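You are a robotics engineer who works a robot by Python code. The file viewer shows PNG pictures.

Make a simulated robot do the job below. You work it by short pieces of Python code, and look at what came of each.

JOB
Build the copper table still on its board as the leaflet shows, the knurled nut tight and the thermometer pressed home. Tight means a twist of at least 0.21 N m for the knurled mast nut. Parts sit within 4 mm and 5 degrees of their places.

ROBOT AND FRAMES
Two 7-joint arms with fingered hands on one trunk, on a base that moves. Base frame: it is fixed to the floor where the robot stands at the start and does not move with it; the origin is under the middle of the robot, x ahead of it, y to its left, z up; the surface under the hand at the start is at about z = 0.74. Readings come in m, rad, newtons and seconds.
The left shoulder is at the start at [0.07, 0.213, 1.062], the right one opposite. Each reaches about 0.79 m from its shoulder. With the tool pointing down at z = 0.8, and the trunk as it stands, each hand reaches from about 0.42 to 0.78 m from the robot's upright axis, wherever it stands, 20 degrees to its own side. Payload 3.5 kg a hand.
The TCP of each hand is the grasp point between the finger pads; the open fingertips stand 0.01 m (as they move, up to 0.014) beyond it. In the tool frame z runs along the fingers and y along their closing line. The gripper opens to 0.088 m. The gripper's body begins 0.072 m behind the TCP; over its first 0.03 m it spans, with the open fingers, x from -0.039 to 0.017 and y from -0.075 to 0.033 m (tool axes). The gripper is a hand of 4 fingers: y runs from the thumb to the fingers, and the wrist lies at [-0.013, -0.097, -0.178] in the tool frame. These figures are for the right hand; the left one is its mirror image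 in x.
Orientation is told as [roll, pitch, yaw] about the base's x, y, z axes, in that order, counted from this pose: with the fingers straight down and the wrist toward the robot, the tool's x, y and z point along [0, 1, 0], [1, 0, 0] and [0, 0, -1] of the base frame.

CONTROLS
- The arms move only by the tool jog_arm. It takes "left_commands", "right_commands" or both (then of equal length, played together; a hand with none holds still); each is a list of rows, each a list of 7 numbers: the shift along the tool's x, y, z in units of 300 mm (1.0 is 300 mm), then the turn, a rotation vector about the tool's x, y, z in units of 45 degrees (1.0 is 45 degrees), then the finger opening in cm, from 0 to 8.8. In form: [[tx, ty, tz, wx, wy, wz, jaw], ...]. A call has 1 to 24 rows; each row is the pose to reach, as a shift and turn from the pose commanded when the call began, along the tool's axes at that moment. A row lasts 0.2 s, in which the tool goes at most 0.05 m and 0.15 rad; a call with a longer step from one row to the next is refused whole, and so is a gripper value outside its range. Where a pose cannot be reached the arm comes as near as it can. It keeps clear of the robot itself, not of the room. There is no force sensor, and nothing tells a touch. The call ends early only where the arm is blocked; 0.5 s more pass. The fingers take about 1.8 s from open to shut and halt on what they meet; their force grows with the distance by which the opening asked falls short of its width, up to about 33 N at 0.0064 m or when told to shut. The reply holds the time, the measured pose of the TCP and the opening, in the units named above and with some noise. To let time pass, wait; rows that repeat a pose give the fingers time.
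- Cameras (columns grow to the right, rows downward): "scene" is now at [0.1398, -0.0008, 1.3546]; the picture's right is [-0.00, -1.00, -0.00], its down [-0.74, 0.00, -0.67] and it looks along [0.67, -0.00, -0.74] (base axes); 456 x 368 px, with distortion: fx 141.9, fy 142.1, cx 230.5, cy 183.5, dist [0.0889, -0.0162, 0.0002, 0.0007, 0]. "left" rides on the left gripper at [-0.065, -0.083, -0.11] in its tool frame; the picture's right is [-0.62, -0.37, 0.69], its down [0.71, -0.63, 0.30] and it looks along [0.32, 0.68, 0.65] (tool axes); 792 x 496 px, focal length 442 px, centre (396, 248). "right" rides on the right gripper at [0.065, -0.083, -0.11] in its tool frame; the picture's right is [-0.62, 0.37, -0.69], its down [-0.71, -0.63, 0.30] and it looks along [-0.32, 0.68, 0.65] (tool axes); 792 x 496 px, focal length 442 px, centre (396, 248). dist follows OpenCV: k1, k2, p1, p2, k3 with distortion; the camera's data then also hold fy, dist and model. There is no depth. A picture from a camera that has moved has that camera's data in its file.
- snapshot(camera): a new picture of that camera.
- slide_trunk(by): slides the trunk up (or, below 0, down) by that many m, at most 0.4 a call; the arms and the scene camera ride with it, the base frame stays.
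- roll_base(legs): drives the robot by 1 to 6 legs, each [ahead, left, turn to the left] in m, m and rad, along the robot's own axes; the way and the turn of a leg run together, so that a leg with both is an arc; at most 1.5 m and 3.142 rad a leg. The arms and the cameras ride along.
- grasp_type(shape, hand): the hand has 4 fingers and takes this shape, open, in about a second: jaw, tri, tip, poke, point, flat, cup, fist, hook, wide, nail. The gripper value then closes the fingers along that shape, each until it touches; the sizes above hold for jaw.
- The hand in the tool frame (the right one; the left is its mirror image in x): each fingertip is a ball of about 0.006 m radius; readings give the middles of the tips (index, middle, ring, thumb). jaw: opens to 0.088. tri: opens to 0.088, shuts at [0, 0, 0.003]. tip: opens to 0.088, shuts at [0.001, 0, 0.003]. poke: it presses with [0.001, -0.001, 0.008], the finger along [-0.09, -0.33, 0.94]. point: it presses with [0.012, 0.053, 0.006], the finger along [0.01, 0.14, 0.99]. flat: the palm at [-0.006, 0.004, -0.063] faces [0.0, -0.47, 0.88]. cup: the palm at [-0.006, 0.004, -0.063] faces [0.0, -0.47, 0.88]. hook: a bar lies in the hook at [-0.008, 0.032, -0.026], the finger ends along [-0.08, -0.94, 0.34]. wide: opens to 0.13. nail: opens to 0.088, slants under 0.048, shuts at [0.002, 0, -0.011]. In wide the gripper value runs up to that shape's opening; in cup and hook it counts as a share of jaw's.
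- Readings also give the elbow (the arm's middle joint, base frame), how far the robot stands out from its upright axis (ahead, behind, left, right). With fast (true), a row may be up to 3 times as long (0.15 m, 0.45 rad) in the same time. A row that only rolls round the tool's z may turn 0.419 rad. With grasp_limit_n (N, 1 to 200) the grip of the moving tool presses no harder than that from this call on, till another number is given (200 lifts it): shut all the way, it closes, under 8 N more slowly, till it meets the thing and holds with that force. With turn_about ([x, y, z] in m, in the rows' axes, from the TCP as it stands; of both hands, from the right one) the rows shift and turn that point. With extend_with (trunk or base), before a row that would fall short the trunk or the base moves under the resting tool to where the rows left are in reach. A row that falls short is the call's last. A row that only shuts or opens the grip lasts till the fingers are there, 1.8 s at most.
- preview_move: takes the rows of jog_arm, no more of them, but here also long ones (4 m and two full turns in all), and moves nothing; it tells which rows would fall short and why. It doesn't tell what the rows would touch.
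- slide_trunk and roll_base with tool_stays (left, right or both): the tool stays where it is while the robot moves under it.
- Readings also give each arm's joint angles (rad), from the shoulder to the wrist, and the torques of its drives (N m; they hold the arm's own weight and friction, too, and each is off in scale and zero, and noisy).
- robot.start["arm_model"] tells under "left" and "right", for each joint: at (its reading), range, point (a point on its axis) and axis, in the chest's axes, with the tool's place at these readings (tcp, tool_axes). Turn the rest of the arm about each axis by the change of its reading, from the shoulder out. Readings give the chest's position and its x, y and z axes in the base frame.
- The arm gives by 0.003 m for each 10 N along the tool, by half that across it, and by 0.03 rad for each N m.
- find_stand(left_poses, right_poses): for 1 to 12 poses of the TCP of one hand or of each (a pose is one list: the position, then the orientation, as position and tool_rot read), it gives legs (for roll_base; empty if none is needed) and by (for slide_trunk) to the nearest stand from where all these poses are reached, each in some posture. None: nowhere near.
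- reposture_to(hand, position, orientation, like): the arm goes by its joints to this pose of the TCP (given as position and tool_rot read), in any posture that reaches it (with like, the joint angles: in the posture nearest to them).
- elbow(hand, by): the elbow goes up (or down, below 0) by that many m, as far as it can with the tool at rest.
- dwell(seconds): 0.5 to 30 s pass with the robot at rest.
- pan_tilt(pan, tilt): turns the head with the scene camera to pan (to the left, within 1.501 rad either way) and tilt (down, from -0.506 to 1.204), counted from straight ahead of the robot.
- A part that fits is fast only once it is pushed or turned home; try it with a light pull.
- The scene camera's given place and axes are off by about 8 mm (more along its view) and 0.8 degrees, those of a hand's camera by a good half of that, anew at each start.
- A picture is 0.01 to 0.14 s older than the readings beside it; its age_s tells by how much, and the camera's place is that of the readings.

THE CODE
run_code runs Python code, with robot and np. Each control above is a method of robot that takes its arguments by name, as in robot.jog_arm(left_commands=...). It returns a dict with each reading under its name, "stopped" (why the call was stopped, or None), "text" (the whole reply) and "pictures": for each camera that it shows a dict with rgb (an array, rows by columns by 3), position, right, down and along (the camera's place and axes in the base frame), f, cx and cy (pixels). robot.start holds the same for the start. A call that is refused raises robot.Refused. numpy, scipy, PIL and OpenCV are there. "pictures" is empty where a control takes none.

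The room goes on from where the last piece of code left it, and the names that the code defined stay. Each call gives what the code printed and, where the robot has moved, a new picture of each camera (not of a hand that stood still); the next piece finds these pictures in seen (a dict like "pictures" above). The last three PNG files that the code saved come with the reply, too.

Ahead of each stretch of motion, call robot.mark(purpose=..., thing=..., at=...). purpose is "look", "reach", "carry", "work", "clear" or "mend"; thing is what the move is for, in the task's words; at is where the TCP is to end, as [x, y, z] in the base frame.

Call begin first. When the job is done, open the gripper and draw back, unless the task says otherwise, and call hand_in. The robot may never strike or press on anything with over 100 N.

Request:
begin()

```text
The code runs in /workdir/runs/start0.
t: 0.0
left_position: [0.543, 0.099, 1.2004]
left_tool_rot: [-0.001, 0.001, 0.0]
left_gripper_width: 0.0878
left_shape: jaw
left_fingertips: [[-0.0051, 0.0492, 0.0019], [0.0085, 0.0504, 0.0031], [0.0227, 0.0503, -0.0001], [0.0001, -0.0506, 0.0015]]
left_joint angles: [2.751, 0.058, 0.759, 1.14, 1.07, -0.794, -0.508]
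left_joint torques: [10.25, 1.5, 1.72, -5.44, -0.27, 0.32, 0.03]
left_elbow: [0.2008, 0.2111, 1.3279]
right_position: [0.4428, -0.3262, 1.1679]
right_tool_rot: [0.001, 0.0, -0.001]
right_gripper_width: 0.0879
right_shape: jaw
right_fingertips: [[0.0049, 0.0488, 0.0016], [-0.0082, 0.0509, 0.0028], [-0.0226, 0.0503, -0.0002], [0.0003, -0.0498, 0.0006]]
right_joint angles: [2.918, -0.25, -1.023, 1.676, -1.154, -0.635, 0.201]
right_joint torques: [8.08, -1.43, -2.73, -5.54, 0.11, 0.39, 0.05]
right_elbow: [0.1495, -0.1632, 1.3424]
trunk travel left (down, up): [-0.625, 0.215]
robot x, y, heading: [-0.002, -0.0004, 0.003]
stands out: [0.608, 0.265, 0.284, 0.392]
chest position: [0.0031, -0.0004, 1.0624]
chest axes: [[1.0, 0.0, -0.0025], [0.0, 1.0, 0.0005], [0.0025, -0.0005, 1.0]]
head pan, tilt: [-0.003, 0.827]
at 0 s; pictures: scene, right, left
```

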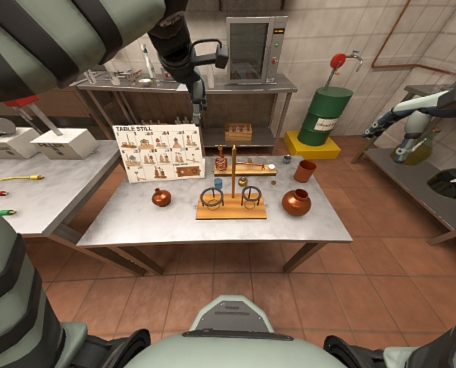

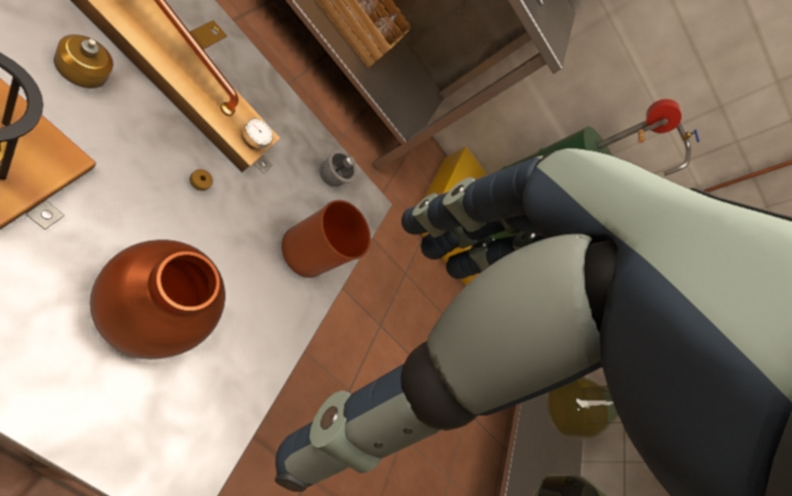

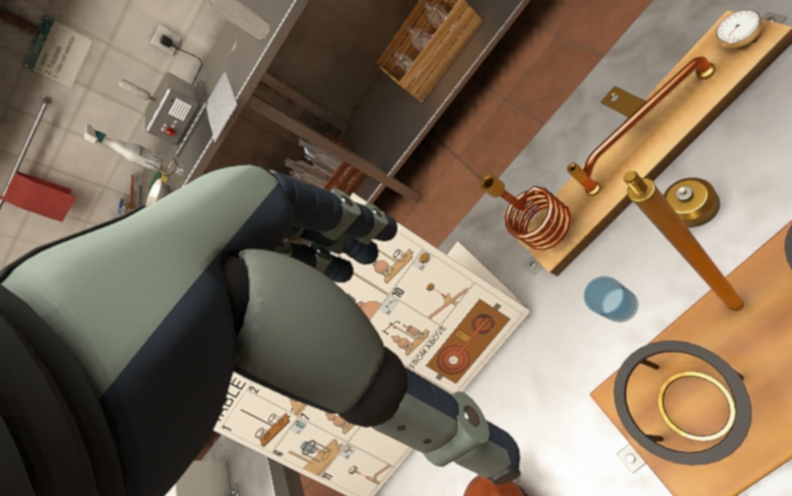

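```python
import numpy as np, cv2, os
from PIL import Image
print(os.getcwd())
print(robot.start.keys())
for k,v in robot.start.items():
    if k not in('pictures','text'): print(k,v)
P=robot.start['pictures']
for k,v in P.items():
    print(k,{a:b for a,b in v.items() if a!='rgb'})
def save(img,name,box=None,s=1):
    if box is not None:
        img=img[box[1]:box[3],box[0]:box[2]]
    im=cv2.resize(img,None,fx=s,fy=s,interpolation=cv2.INTER_CUBIC)
    Image.fromarray(im).save(name)
save(P['scene']['rgb'],'a.png',(100,110,340,250),5)
```

```text
/workdir/runs/start0
dict_keys(['stopped', 'text', 't', 'left_position', 'left_tool_rot', 'left_gripper_width', 'left_shape', 'left_fingertips', 'left_joint angles', 'left_joint torques', 'left_elbow', 'right_position', 'right_tool_rot', 'right_gripper_width', 'right_shape', 'right_fingertips', 'right_joint angles', 'right_joint torques', 'right_elbow', 'trunk travel left (down, up)', 'robot x, y, heading', 'stands out', 'chest position', 'chest axes', 'head pan, tilt', 'pictures', 'arm_model'])
stopped None
t 0.0
left_position [0.543, 0.099, 1.2004]
left_tool_rot [-0.001, 0.001, 0.0]
left_gripper_width 0.0878
left_shape jaw
left_fingertips [[-0.0051, 0.0492, 0.0019], [0.0085, 0.0504, 0.0031], [0.0227, 0.0503, -0.0001], [0.0001, -0.0506, 0.0015]]
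left_joint angles [2.751, 0.058, 0.759, 1.14, 1.07, -0.794, -0.508]
left_joint torques [10.25, 1.5, 1.72, -5.44, -0.27, 0.32, 0.03]
left_elbow [0.2008, 0.2111, 1.3279]
right_position [0.4428, -0.3262, 1.1679]
right_tool_rot [0.001, 0.0, -0.001]
right_gripper_width 0.0879
right_shape jaw
right_fingertips [[0.0049, 0.0488, 0.0016], [-0.0082, 0.0509, 0.0028], [-0.0226, 0.0503, -0.0002], [0.0003, -0.0498, 0.0006]]
right_joint angles [2.918, -0.25, -1.023, 1.676, -1.154, -0.635, 0.201]
right_joint torques [8.08, -1.43, -2.73, -5.54, 0.11, 0.39, 0.05]
right_elbow [0.1495, -0.1632, 1.3424]
trunk travel left (down, up) [-0.625, 0.215]
robot x, y, heading [-0.002, -0.0004, 0.003]
stands out [0.608, 0.265, 0.284, 0.392]
chest position [0.0031, -0.0004, 1.0624]
chest axes [[1.0, 0.0, -0.0025], [0.0, 1.0, 0.0005], [0.0025, -0.0005, 1.0]]
head pan, tilt [-0.003, 0.827]
arm_model {'left': {'at': [2.75064, 0.05777, 0.76009, 1.139, 1.07006, -0.79412, -0.50702], 'range': [[-1.15192, 2.96706], [-0.40143, 2.56563], [-2.56563, 2.56563], [0.03491, 2.51327], [-1.46608, 1.46608], [-2.00713, 2.00713], [-3.00197, 3.00197]], 'point': [[0.0673, 0.1459, 0.0003], [0.0673, 0.2134, 0.0002], [0.1008, 0.2185, 0.082], [0.1987, 0.2106, 0.266], [0.3735, 0.0874, 0.331], [0.44, 0.1124, 0.318], [0.4733, 0.1124, 0.2742]], 'axis': [[0.0, -1.0, 0.0005], [-0.9255, 0.0002, 0.3787], [-0.3781, -0.0581, -0.9239], [0.6218, 0.7235, -0.2999], [0.0564, 0.3406, 0.9385], [0.3867, -0.8741, 0.294], [-0.605, 0.0002, 0.7963]], 'slides': [False, False, False, False, False, False, False], 'tcp': [0.5376, 0.0998, 0.1405], 'tool_axes': [[0.0, 1.0, -0.0003], [1.0, 0.0, 0.0039], [0.0039, -0.0003, -1.0]]}, 'right': {'at': [2.91802, -0.25028, -1.02224, 1.67534, -1.15349, -0.63565, 0.20001], 'range': [[-1.15192, 2.96706], [-0.40143, 2.56563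], [-2.56563, 2.56563], [0.03491, 2.51327], [-1.46608, 1.46608], [-2.00713, 2.00713], [-3.00197, 3.00197]], 'point': [[0.0673, -0.1449, 0.0004], [0.0673, -0.2124, 0.0004], [0.0861, -0.1904, 0.0841], [0.1461, -0.1631, 0.282], [0.2713, -0.3464, 0.3079], [0.34, -0.3378, 0.287], [0.3732, -0.3379, 0.2432]], 'axis': [[0.0, -1.0, 0.0005], [0.9757, -0.0001, -0.2192], [0.2124, 0.2481, 0.9452], [0.8042, 0.505, -0.3133], [-0.2692, -0.1605, -0.9496], [0.1585, -0.9799, 0.1207], [0.6046, -0.0003, -0.7965]], 'slides': [False, False, False, False, False, False, False], 'tcp': [0.4375, -0.3253, 0.1095], 'tool_axes': [[-0.0003, 1.0, -0.0006], [1.0, 0.0003, 0.0036], [0.0036, -0.0006, -1.0]]}}
scene {'position': array([ 1.3980e-01, -8.0000e-04,  1.3546e+00]), 'right': array([-2.9e-03, -1.0e+00, -5.0e-04]), 'down': array([-0.7383,  0.0024, -0.6745]), 'along': array([ 0.6745, -0.0016, -0.7383]), 'f': 141.9, 'cx': 230.5, 'cy': 183.5, 'fy': 142.1, 'dist': array([ 0.0889, -0.0162,  0.0002,  0.0007,  0.    ]), 'model': 'radial', 'age_s': 0.019}
right {'position': array([ 0.361 , -0.2615,  1.2783]), 'right': array([ 0.3694, -0.6201,  0.692 ]), 'down': array([-0.6297, -0.7147, -0.3044]), 'along': array([ 0.6833, -0.3234, -0.6545]), 'f': 441.6, 'cx': 396.0, 'cy': 248.0, 'age_s': 0.045}
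left {'position': array([0.4608, 0.0336, 1.3091]), 'right': array([-0.3685, -0.6209, -0.6919]), 'down': array([-0.6303,  0.7139, -0.3051]), 'along': array([ 0.6834,  0.3236, -0.6544]), 'f': 441.6, 'cx': 396.0, 'cy': 248.0, 'age_s': 0.016}
at 0 s; pictures: a.png
```

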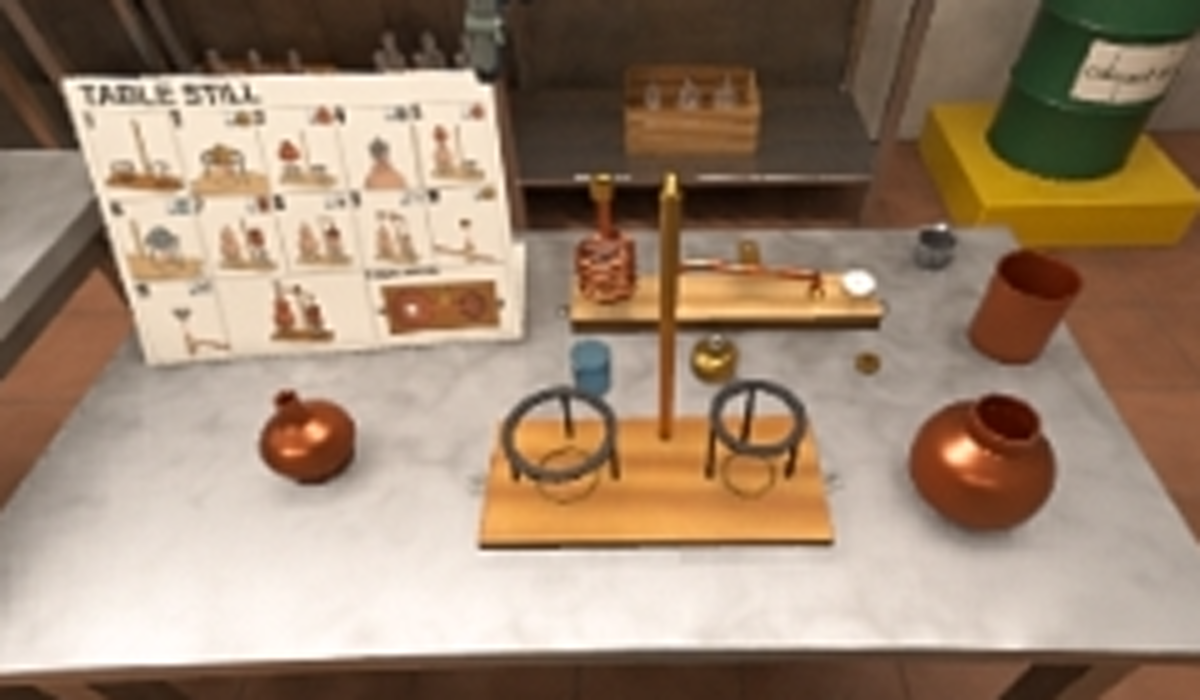

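```python
save(P['left']['rgb'],'a.png',(200,180,560,496),3.5)
save(P['left']['rgb'],'b.png',(460,0,792,330),3.5)
save(P['right']['rgb'],'c.png',(0,0,400,380),3)
```

```text
at 0 s; pictures: a.png, b.png, c.png
```

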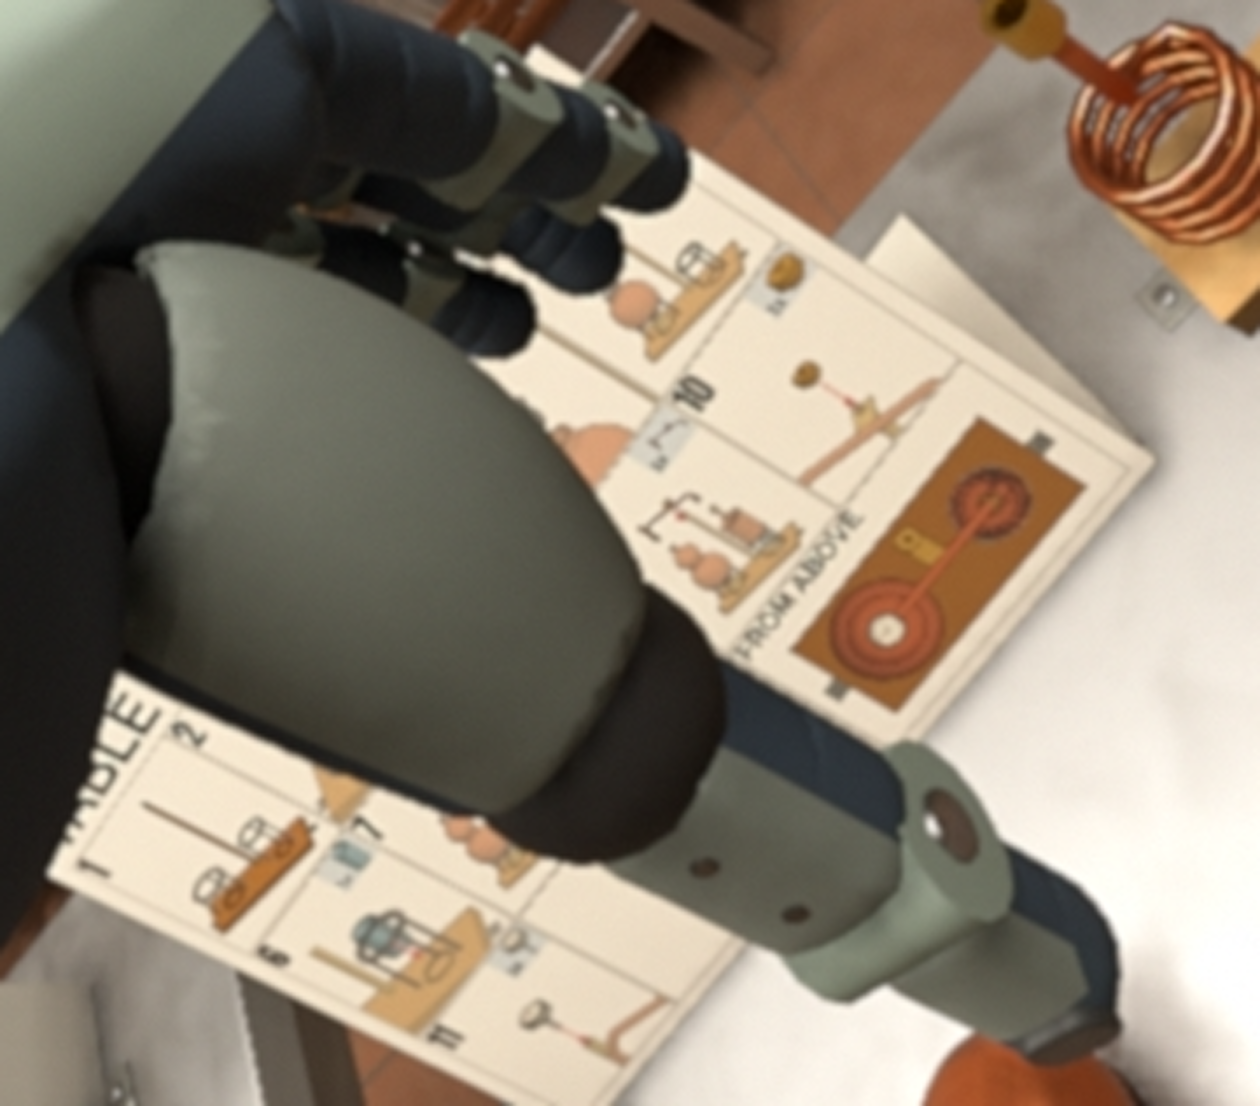

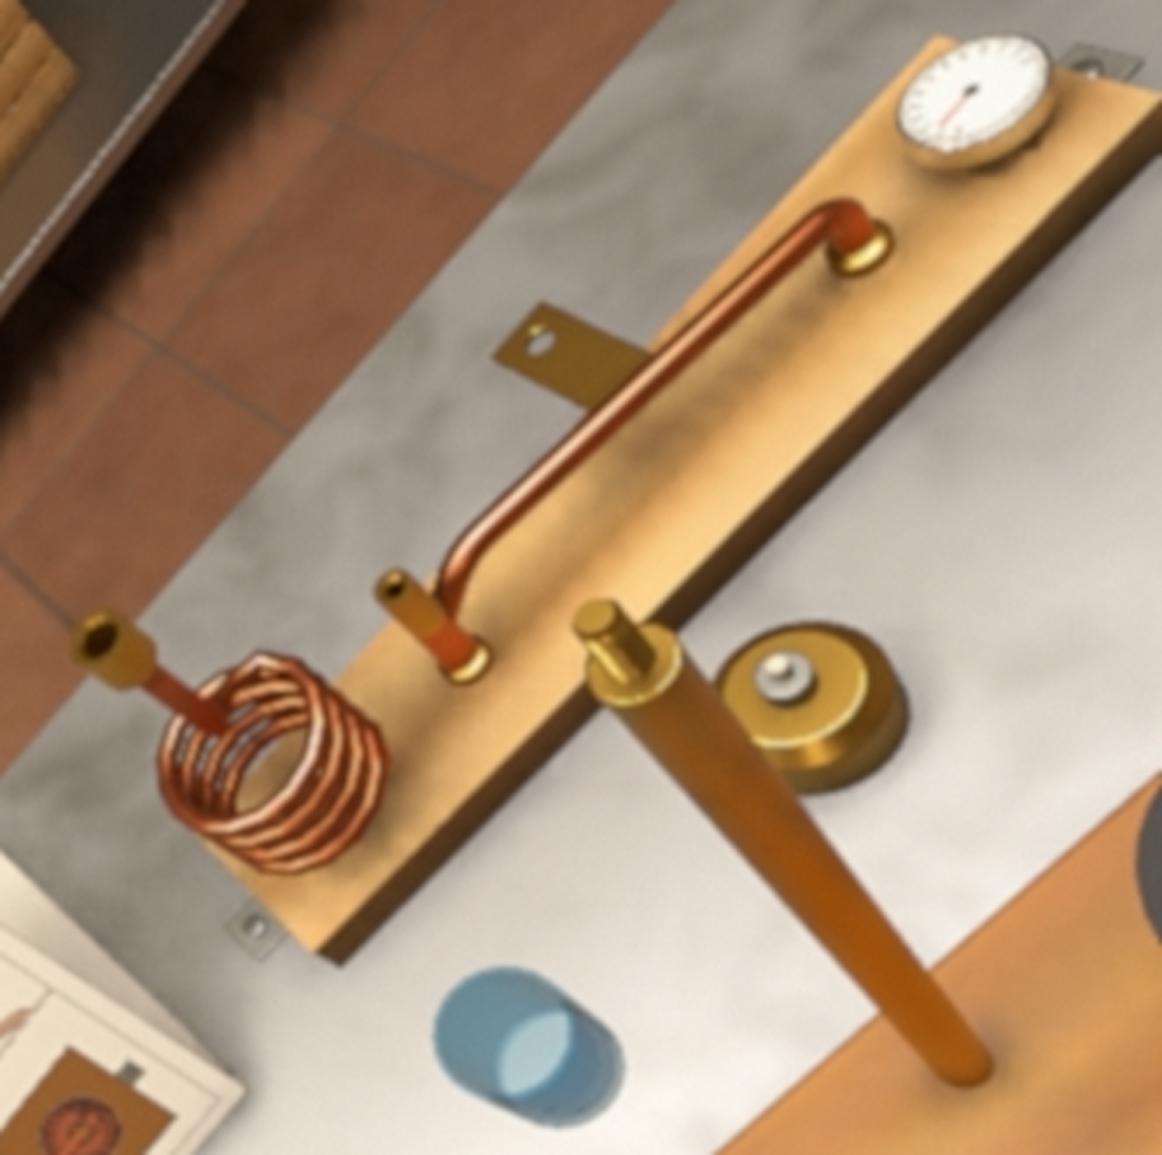

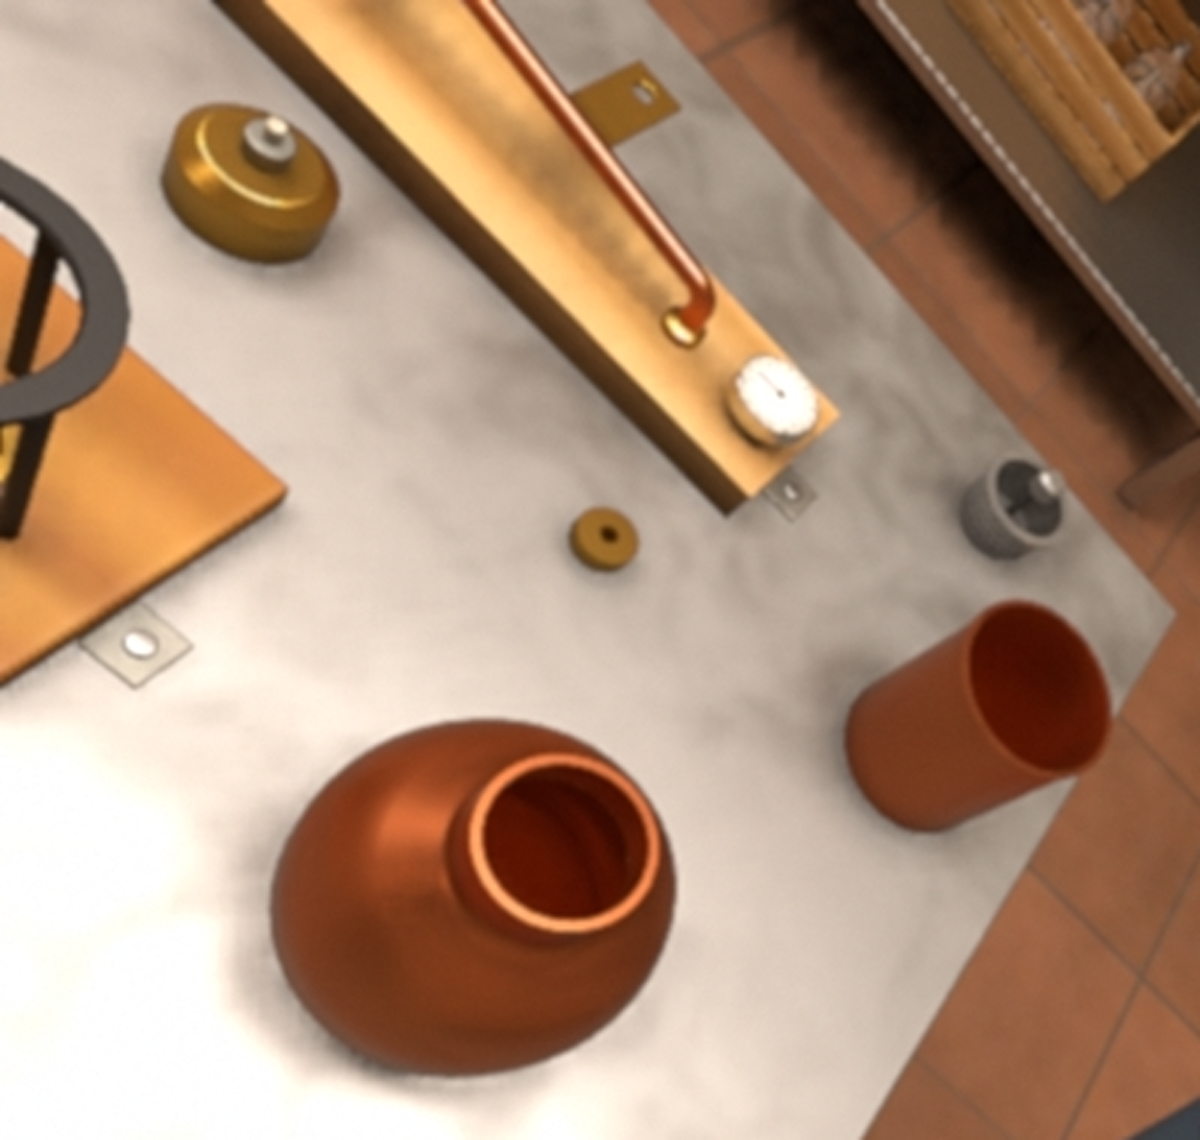

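```python
from scipy.spatial.transform import Rotation as Rot, Slerp
from scipy.optimize import least_squares
np.set_printoptions(precision=4,suppress=True,linewidth=160)
R0=np.array([[0,1,0],[1,0,0],[0,0,-1]],float).T
def rpy2R(r): return Rot.from_euler('xyz',r).as_matrix()@R0
def R2rpy(R): return Rot.from_matrix(R@R0.T).as_euler('xyz')
def KD(c):
    K=np.array([[c['f'],0,c['cx']],[0,c.get('fy',c['f']),c['cy']],[0,0,1.]])
    return K,np.array(c.get('dist',np.zeros(5)),float)
def camR(c):
    M=np.array([c['right'],c['down'],c['along']],float).T
    u,s,vt=np.linalg.svd(M); return u@vt
def ray(c,uv):
    K,D=KD(c)
    p=cv2.undistortPointsIter(np.array([[uv]],float),K,D,None,None,(3,100,1e-9))[0,0]
    d=camR(c)@np.array([p[0],p[1],1.]); return np.array(c['position'],float),d/np.linalg.norm(d)
def proj(c,X):
    X=np.atleast_2d(np.array(X,float)); K,D=KD(c)
    Xc=(X-c['position'])@camR(c)
    return cv2.projectPoints(Xc,np.zeros(3),np.zeros(3),K,D)[0][:,0,:]
def onz(c,uv,z):
    o,d=ray(c,uv); return o+d*(z-o[2])/d[2]
def tri(*obs):
    A=np.zeros((3,3));b=np.zeros(3);rs=[]
    for c,uv in obs:
        o,d=ray(c,uv);M=np.eye(3)-np.outer(d,d);A+=M;b+=M@o;rs.append((o,M))
    X=np.linalg.solve(A,b)
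    return X,[round(float(np.linalg.norm(M@(X-o))),4) for o,M in rs]
S0,L0,Rr0=P['scene'],P['left'],P['right']
sp=lambda x,y:(100+(x+.5)/5-.5,110+(y+.5)/5-.5)
lb=lambda x,y:(460+(x+.5)/3.5-.5,0+(y+.5)/3.5-.5)
la=lambda x,y:(200+(x+.5)/3.5-.5,180+(y+.5)/3.5-.5)
rc=lambda x,y:((x+.5)/3-.5,(y+.5)/3-.5)
print('dial',tri((L0,lb(972,90)),(Rr0,rc(779,393))),tri((L0,lb(972,90)),(Rr0,rc(779,393)),(S0,sp(858,283))))
print('wick',tri((L0,lb(781,664)),(Rr0,rc(275,125))))
print('tab hole',tri((L0,lb(540,341)),(Rr0,rc(645,92))))
print('tab corner',tri((L0,lb(541,303)),(Rr0,rc(680,105))),tri((L0,lb(494,356)),(Rr0,rc(641,61))))
print('rack screw R',tri((L0,lb(1090,70)),(Rr0,rc(791,491))))
print('mast top',tri((L0,lb(596,618)),(S0,sp(670,178))))
print('coil top',tri((L0,lb(98,638)),(S0,sp(601,178))))
print('leaflet BR',tri((L0,la(1153,460)),(S0,sp(523,338))))
print('leaflet TR',tri((L0,la(533,47)),(S0,sp(478,70))))
print('leaflet TL',tri((L0,la(48,877)),(S0,sp(64,78))))
for n,p in dict(leafBL=(146,364),leafBR=(523,338),bFL=(480,548),bFR=(833,545),pot=(982,500),helm=(310,470),glass=(592,385),lamp=(714,368),nut=(867,364),cup=(1005,345),basket=(934,258),edge=(600,660)).items():
    print(n,onz(S0,sp(*p),0.74))
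```

```text
dial (array([ 0.8199, -0.2254,  0.7886]), [0.0009, 0.0009]) (array([ 0.8146, -0.234 ,  0.7865]), [0.0104, 0.0098, 0.0196])
wick (array([ 0.7122, -0.0494,  0.7999]), [0.0013, 0.0013])
tab hole (array([ 0.8616, -0.0932,  0.81  ]), [0.0004, 0.0004])
tab corner (array([ 0.873 , -0.1042,  0.8105]), [0.0004, 0.0004]) (array([ 0.8722, -0.0812,  0.8105]), [0.0003, 0.0003])
rack screw R (array([ 0.8195, -0.2619,  0.7483]), [0.0013, 0.0013])
mast top (array([ 0.6236, -0.0069,  1.0436]), [0.0073, 0.0073])
coil top (array([0.8248, 0.0678, 0.9177]), [0.0115, 0.0115])
leaflet BR (array([0.7672, 0.1734, 0.7298]), [0.0122, 0.0122])
leaflet TR (array([0.9112, 0.1952, 0.9968]), [0.0068, 0.0068])
leaflet TL (array([0.781 , 0.521 , 1.0359]), [0.0018, 0.0018])
leafBL [0.7118 0.5773 0.74  ]
leafBR [0.7538 0.1581 0.74  ]
bFL [0.4733 0.1638 0.74  ]
bFR [ 0.4756 -0.1708  0.74  ]
pot [ 0.5261 -0.3247  0.74  ]
helm [0.5637 0.3501 0.74  ]
glass [0.6774 0.0698 0.74  ]
lamp [ 0.7034 -0.072   0.74  ]
nut [ 0.7092 -0.2511  0.74  ]
cup [ 0.7393 -0.4177  0.74  ]
basket [ 0.9029 -0.3785  0.74  ]
edge [0.3693 0.045  0.74  ]
at 0 s; pictures: none, as the robot has not moved
```

```python
def leafc(q):
    x,y,yaw,lean,W,H=q
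    u=np.array([-np.sin(yaw),np.cos(yaw),0]); n=np.array([np.cos(yaw),np.sin(yaw),0])
    v=n*np.sin(lean)+np.array([0,0,1])*np.cos(lean)
    BR=np.array([x,y,0.745]); return np.array([BR,BR+v*H,BR+v*H+u*W,BR+u*W])
def res(q):
    C=leafc(q[:6])
    r=[(proj(L0,C[:3])-np.array([la(1153,460),la(533,47),la(48,877)])).ravel(),
       (proj(S0,C)+q[6:8]-np.array([sp(523,338),sp(478,70),sp(64,78),sp(146,364)])).ravel(),q[6:8]*0.1]
    return np.concatenate(r)
o=least_squares(res,[0.76,0.17,0.2,0.4,0.4,0.29,0,0]);print(o.x,o.fun);LC=leafc(o.x[:6]);print(LC)
CAMT={'left':(np.array([-0.065,-0.083,-0.11]),None),'right':(np.array([0.065,-0.083,-0.11]),None)}
for h,c in (('left',L0),('right',Rr0)):
    R=rpy2R(robot.start[h+'_tool_rot']);p=np.array(robot.start[h+'_position'])
    print(h,R.T@(c['position']-p),(R.T@camR(c)).T)
    CAMT[h]=(CAMT[h][0],R.T@camR(c))
def vcam(h,p,R):
    t,M=CAMT[h];M=R@M
    return dict(position=np.array(p)+R@t,right=M[:,0],down=M[:,1],along=M[:,2],f=441.6,cx=396.,cy=248.)
for p,r in [([0.60,0.30,1.08],[0,0,0.75]),([0.58,0.38,1.05],[0,-0.2,0.7]),([0.56,0.42,1.05],[0,-0.2,0.5]),([0.56,0.42,1.05],[0,-0.3,0.6]),([0.58,0.44,1.02],[0,-0.3,0.5]),([0.58,0.42,1.05],[0.2,-0.3,0.4])]:
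    c=vcam('left',p,rpy2R(r));print(p,r,proj(c,LC).round().tolist(),np.linalg.norm(c['position']-LC.mean(0)))
```

```text
[ 0.7614  0.1785  0.2021  0.6391  0.4142  0.2941  4.3656 -1.7201] [ 1.6038 -1.8904  0.387   3.7395 -1.9831 -2.3605  1.0344 -3.1849  1.0138 -1.4013 -1.5922  2.4686 -0.4998  2.1348  0.4366 -0.172 ]
[[0.7614 0.1785 0.745 ]
 [0.9332 0.2137 0.981 ]
 [0.8501 0.6195 0.981 ]
 [0.6783 0.5843 0.745 ]]
left [-0.0655 -0.0823 -0.1086] [[-0.6202 -0.3678  0.6929]
 [ 0.7142 -0.6299  0.305 ]
 [ 0.3243  0.684   0.6534]]
right [ 0.0647 -0.0819 -0.1103] [[-0.6191  0.37   -0.6927]
 [-0.7156 -0.629   0.3036]
 [-0.3234  0.6837  0.6542]]
[0.6, 0.3, 1.08] [0, 0, 0.75] [[864.0, 202.0], [729.0, -228.0], [298.0, 118.0], [433.0, 309.0]] 0.44445721417804196
[0.58, 0.38, 1.05] [0, -0.2, 0.7] [[1190.0, 166.0], [928.0, -386.0], [369.0, 121.0], [512.0, 344.0]] 0.4059516992133376
[0.56, 0.42, 1.05] [0, -0.2, 0.5] [[1118.0, 78.0], [800.0, -329.0], [356.0, 144.0], [525.0, 357.0]] 0.42176214768759446
[0.56, 0.42, 1.05] [0, -0.3, 0.6] [[1335.0, 105.0], [938.0, -381.0], [402.0, 138.0], [558.0, 368.0]] 0.41418057430185484
[0.58, 0.44, 1.02] [0, -0.3, 0.5] [[1337.0, 54.0], [871.0, -401.0], [367.0, 151.0], [548.0, 390.0]] 0.38334108084936913
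[0.58, 0.42, 1.05] [0.2, -0.3, 0.4] [[1356.0, -70.0], [766.0, -397.0], [388.0, 183.0], [601.0, 381.0]] 0.3985453152737625
at 0 s; pictures: none, as the robot has not moved
```

```python
mask=np.zeros((496,792),np.uint8)
cv2.fillPoly(mask,[np.array([(0,265),(150,200),(230,162),(280,170),(380,200),(400,230),(380,265),(355,285),(400,350),(470,392),(522,450),(520,496),(430,440),(340,425),(230,375),(190,496),(0,496)])],255)
free=np.zeros((496+400,792+400),np.uint8);free[200:696,200:992]=255-mask
sd=cv2.distanceTransform(free,cv2.DIST_L2,5)-cv2.distanceTransform(255-free,cv2.DIST_L2,5)
from scipy.ndimage import map_coordinates
G=np.array([LC[0]+(LC[1]-LC[0])*a+(LC[3]-LC[0])*b for a in np.linspace(0.02,0.88,6) for b in np.linspace(0.02,0.98,8)])
def cost(q):
    c=vcam('left',q[:3],rpy2R(q[3:]));uv=proj(c,G)
    d=map_coordinates(sd,[np.clip(uv[:,1]+200,0,895),np.clip(uv[:,0]+200,0,1191)],order=1)
    g=uv.reshape(6,8,2);a=np.linalg.norm(np.diff(g,axis=0),axis=2).min()/0.05;b=np.linalg.norm(np.diff(g,axis=1),axis=2).min()/0.057
    return np.sum(np.maximum(5-d,0)**2)*0.05-min(a,b)+100*np.sum(q[3:5]**2)+10*q[5]**2+1e5*max(0,1.0-q[2])**2
from scipy.optimize import minimize
best=[]
rng=np.random.default_rng(0)
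for i in range(12):
    q0=np.array([0.58,0.35,1.1,0,0,0.5])+rng.normal(size=6)*[0.05,0.1,0.05,0.2,0.2,0.3]
    o=minimize(cost,q0,method='Nelder-Mead',options=dict(maxiter=1500));best.append((o.fun,o.x))
for f,x in sorted(best,key=lambda a:a[0])[:5]: print(f,x,proj(vcam('left',x[:3],rpy2R(x[3:])),LC).round().tolist())
```

```text
-1015.7860145537976 [ 0.6831  0.3539  1.1227  0.5408  0.2029 -0.6029] [[677.0, -22.0], [354.0, 81.0], [476.0, 511.0], [807.0, 438.0]]
-1000.5217821285147 [ 0.6772  0.4679  1.1659  0.1767  0.0152 -0.3694] [[799.0, 38.0], [497.0, -25.0], [407.0, 400.0], [709.0, 464.0]]
-960.6279127777019 [ 0.6146  0.4919  1.1308  0.0165 -0.1268 -0.2129] [[807.0, 94.0], [534.0, -31.0], [351.0, 336.0], [619.0, 473.0]]
-922.2122179698654 [ 0.5461  0.5379  1.0046 -0.7019  0.0408  0.438 ] [[799.0, 276.0], [796.0, -45.0], [330.0, 39.0], [392.0, 354.0]]
-912.9479154889035 [ 0.5974  0.5301  1.1154 -0.3006 -0.1193  0.0391] [[817.0, 194.0], [633.0, -23.0], [328.0, 255.0], [524.0, 466.0]]
at 0 s; pictures: none, as the robot has not moved
```

```python
cmd={h:(np.array(robot.start[h+'_position']),rpy2R(robot.start[h+'_tool_rot'])) for h in('left','right')}
jaw={'left':8.8,'right':8.8}
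last=robot.start
LOG=[]   # (camera name, picture, readings)
def meas(h,r=None):
    r=r or last
    return np.array(r[h+'_position']),rpy2R(r[h+'_tool_rot'])
def smooth(pts,cut):
    # polyline with rounded corners; pts: list of (p,R,jaw)
    pos=[np.array(p[0],float) for p in pts];n=len(pos)
    sl=Slerp(np.arange(n),Rot.from_matrix([p[1] for p in pts]));js=[p[2] for p in pts]
    P_=[];U=[]
    def lin(u):
        i=min(int(u),n-2);return pos[i]+(pos[i+1]-pos[i])*(u-i)
    Ls=[max(np.linalg.norm(pos[i+1]-pos[i]),1e-6) for i in range(n-1)]
    for u in np.linspace(0,n-1,200*(n-1)+1):
        k=int(round(u));p=lin(u)
        if 0<k<n-1 and cut>0:
            a=min(cut/Ls[k-1],0.45);b=min(cut/Ls[k],0.45)
            if k-a<u<k+b:
                t=0.5*(u-(k-a))/a if u<k else 0.5+0.5*(u-k)/b
                p=(1-t)**2*lin(k-a)+2*t*(1-t)*pos[k]+t*t*lin(k+b)
        P_.append(p);U.append(u)
    U=np.array(U);return np.array(P_),sl(U),np.interp(U,np.arange(n),js)
def plan(h,wps,step=0.04,rstep=0.13,cut=0.03,n=None,ease=True):
    pts=[(cmd[h][0],cmd[h][1],jaw[h])]
    for w in wps:
        pts.append((np.array(w[0],float),pts[-1][1] if len(w)<2 or w[1] is None else w[1],pts[-1][2] if len(w)<3 or w[2] is None else w[2]))
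    Pp,Rs,J=smooth(pts,cut)
    ds=np.maximum(np.maximum(np.linalg.norm(np.diff(Pp,axis=0),axis=1)/step,(Rs[:-1].inv()*Rs[1:]).magnitude()/rstep),np.abs(np.diff(J))/1.2)+1e-9
    s=np.r_[0,np.cumsum(ds)]
    m=max(1,int(np.ceil(s[-1]+(1 if ease and s[-1]>2 else 0))));n=max(n or 0,m)
    w=np.ones(n)
    if ease and n>2: w[0]=w[-1]=0.5
    t=np.cumsum(w)/w.sum()*s[-1]
    ix=np.clip(np.searchsorted(s,t),0,len(s)-1);ix[-1]=len(s)-1
    return [(Pp[i],Rs[i].as_matrix(),float(J[i])) for i in ix]
def torows(h,path):
    p0,Q=cmd[h]
    return [[*map(float,Q.T@(p-p0)/0.3),*map(float,Rot.from_matrix(Q.T@R).as_rotvec()/(np.pi/4)),float(np.clip(j,0,13))] for p,R,j in path]
def brief(r,hs=('left','right')):
    print('t',r['t'],'stopped',r['stopped'])
    for h in hs:
        print(h,r[h+'_position'],r[h+'_tool_rot'],'w',r[h+'_gripper_width'],'err mm',((meas(h,r)[0]-cmd[h][0])*1e3).round(1),'q',r[h+'_joint angles'],'tq',r[h+'_joint torques'])
def run(paths,quiet=False,**kw):
    global last
    n=len(next(iter(paths.values())))
    nch=int(np.ceil(n/24));sz=int(np.ceil(n/nch))
    for i in range(0,n,sz):
        a={h+'_commands':torows(h,p[i:i+sz]) for h,p in paths.items()}
        r=robot.jog_arm(**a,**kw);last=r
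        for h,p in paths.items():
            e=p[i:i+sz][-1];cmd[h]=(e[0].copy(),e[1].copy());jaw[h]=e[2]
        for k,c in r['pictures'].items(): LOG.append((k,c,r))
        if r['stopped']:
            print('STOPPED',r['stopped']);print(r['text'][:600])
            for h in paths: cmd[h]=meas(h,r)
            break
    if not quiet: brief(r,tuple(paths))
    return r
def go(h,*wps,step=0.04,rstep=0.13,cut=0.03,**kw):
    return run({h:plan(h,wps,step,rstep,cut)},**kw)
def go2(lw,rw,step=0.04,rstep=0.13,cut=0.03,**kw):
    n=max(len(plan('left',lw,step,rstep,cut)),len(plan('right',rw,step,rstep,cut)))
    return run({'left':plan('left',lw,step,rstep,cut,n),'right':plan('right',rw,step,rstep,cut,n)},**kw)
def pv(h,*wps):
    path=plan(h,wps,0.06,0.2)
    if len(path)>24: path=[path[int(i)] for i in np.linspace(0,len(path)-1,24).round()]
    r=robot.preview_move(**{h+'_commands':torows(h,path)});print(r['text']);return r
def snap(k):
    global last
    r=robot.snapshot(camera=k);c=r['pictures'][k];LOG.append((k,c,r));return c
r=pv('left',([0.615,0.49,1.13],rpy2R([0.02,-0.127,-0.21])))
print(r.keys())
r=robot.snapshot(camera='left');print(r.keys(),r['text'])
```

```text
every row is in reach
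left fingertips at the last pose, as now bent (base frame): [[0.661, 0.475, 1.134], [0.665, 0.489, 1.134], [0.668, 0.503, 1.137], [0.566, 0.501, 1.123]]
dict_keys(['stopped', 'text', 'every row is in reach', 'left fingertips at the last pose, as now bent (base frame)', 'pictures'])
dict_keys(['stopped', 'text', 'taken', 'pictures']) taken
at 0 s; pictures: scene
```

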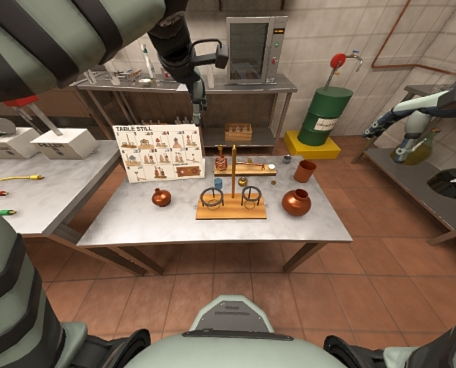

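```python
robot.mark(purpose='look',thing='leaflet',at=[0.615,0.49,1.13])
r=go('left',([0.615,0.49,1.13],rpy2R([0.02,-0.127,-0.21])))
print(r['pictures'].keys())
L1=snap('left')
def rectify(c,O,U,V,w,h):
    g=np.mgrid[0:h,0:w];X=O+g[1][...,None]/w*U+g[0][...,None]/h*V
    Xc=(X-c['position'])@camR(c);K,D=KD(c)
    x=Xc[...,0]/Xc[...,2];y=Xc[...,1]/Xc[...,2];r2=x*x+y*y;k=1+D[0]*r2+D[1]*r2*r2
    xd=x*k+2*D[2]*x*y+D[3]*(r2+2*x*x);yd=y*k+D[2]*(r2+2*y*y)+2*D[3]*x*y
    return cv2.remap(c['rgb'],(xd*K[0,0]+K[0,2]).astype(np.float32),(yd*K[1,1]+K[1,2]).astype(np.float32),cv2.INTER_CUBIC)
U=LC[1]-LC[2];V=LC[3]-LC[2]
im=rectify(L1,LC[2]-0.05*U-0.05*V,U*1.1,V*1.1,1600,1140);Image.fromarray(im).save('a.png')
```

```text
t 3.6 stopped None
left [0.6159, 0.4899, 1.1289] [0.017, -0.125, -0.209] w 0.0878 err mm [ 0.9 -0.1 -1.1] q [2.372, 0.599, 0.276, 0.503, 0.456, -1.134, -1.154] tq [12.26, -7.02, 2.43, -5.06, -0.66, 0.15, 0.03]
dict_keys([])
at 4 s; pictures: scene, left, a.png
```

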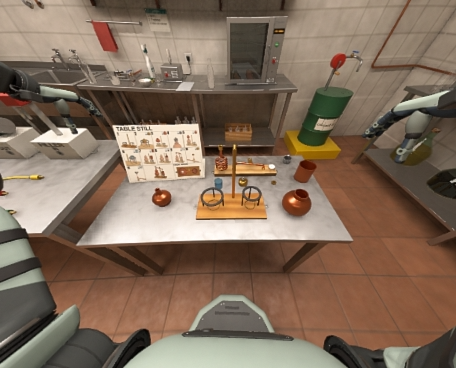

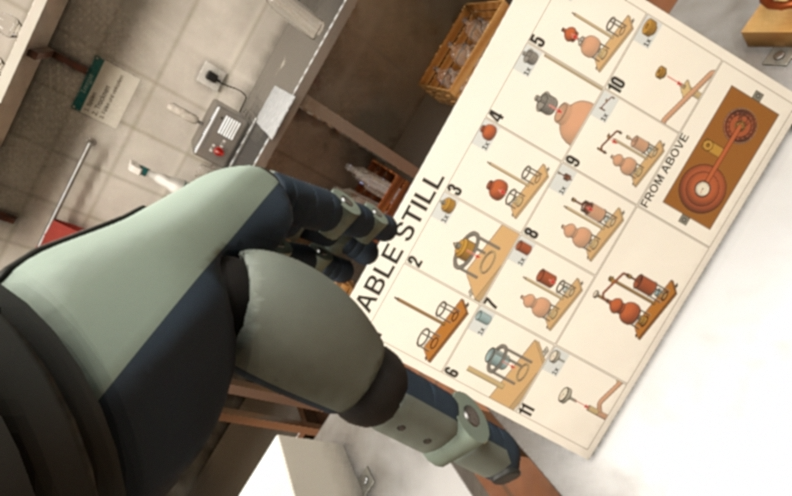

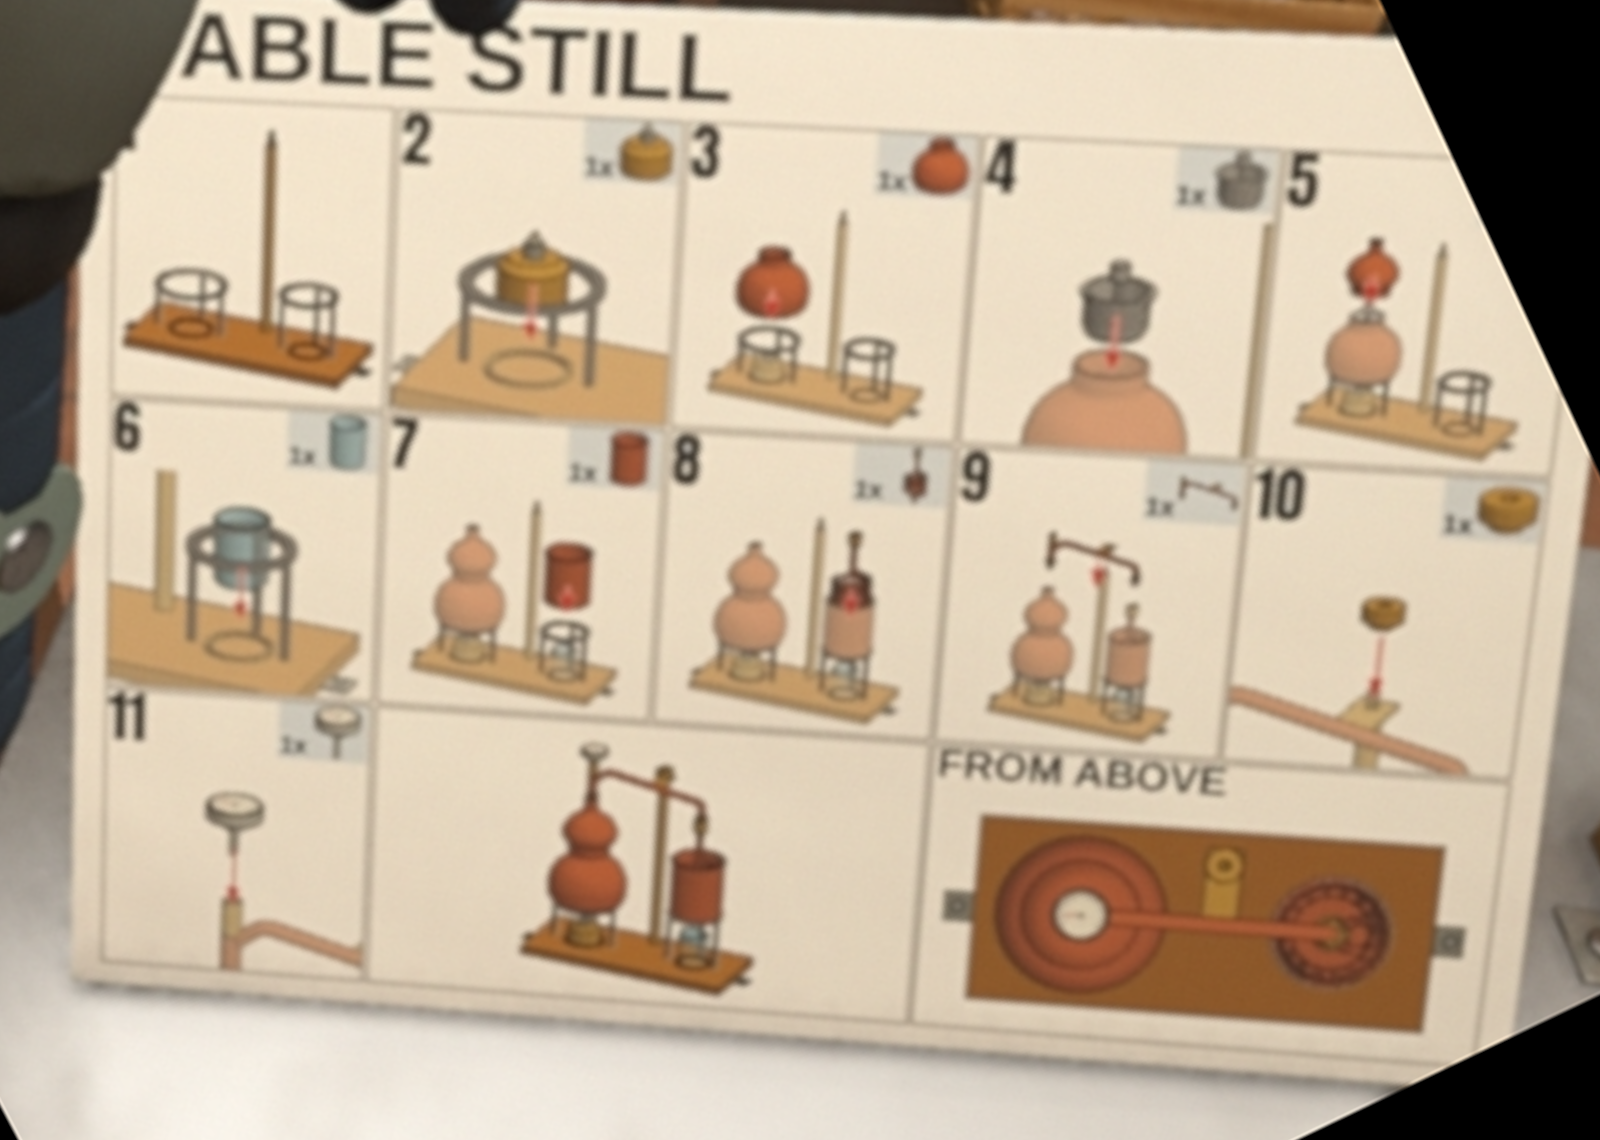

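```python
def snapavg(k,n=4):
    cs=[robot.snapshot(camera=k)['pictures'][k] for i in range(n)]
    c=dict(cs[-1]);c['rgb']=np.mean([x['rgb'].astype(float) for x in cs],0).round().astype(np.uint8)
    for a in('position','right','down','along'): c[a]=np.mean([x[a] for x in cs],0)
    c['posstd']=np.std([x['position'] for x in cs],0)
    LOG.append((k,c,last));return c
L1=snapavg('left',8);print(L1['posstd'],L1['position'])
im=rectify(L1,LC[2]-0.05*U-0.05*V,U*1.1,V*1.1,3200,2280)
bl=cv2.GaussianBlur(im,(0,0),5);im=cv2.addWeighted(im,1.8,bl,-0.8,0)
Image.fromarray(im[1400:2100,700:3000]).resize((1610,490)).save('a.png')
Image.fromarray(im[850:1550,1300:3100]).save('b.png')
Image.fromarray(im[200:950,1350:3150]).save('c.png')
```

```text
[0. 0. 0.] [0.5077 0.4442 1.2267]
at 4 s; pictures: a.png, b.png, c.png
```

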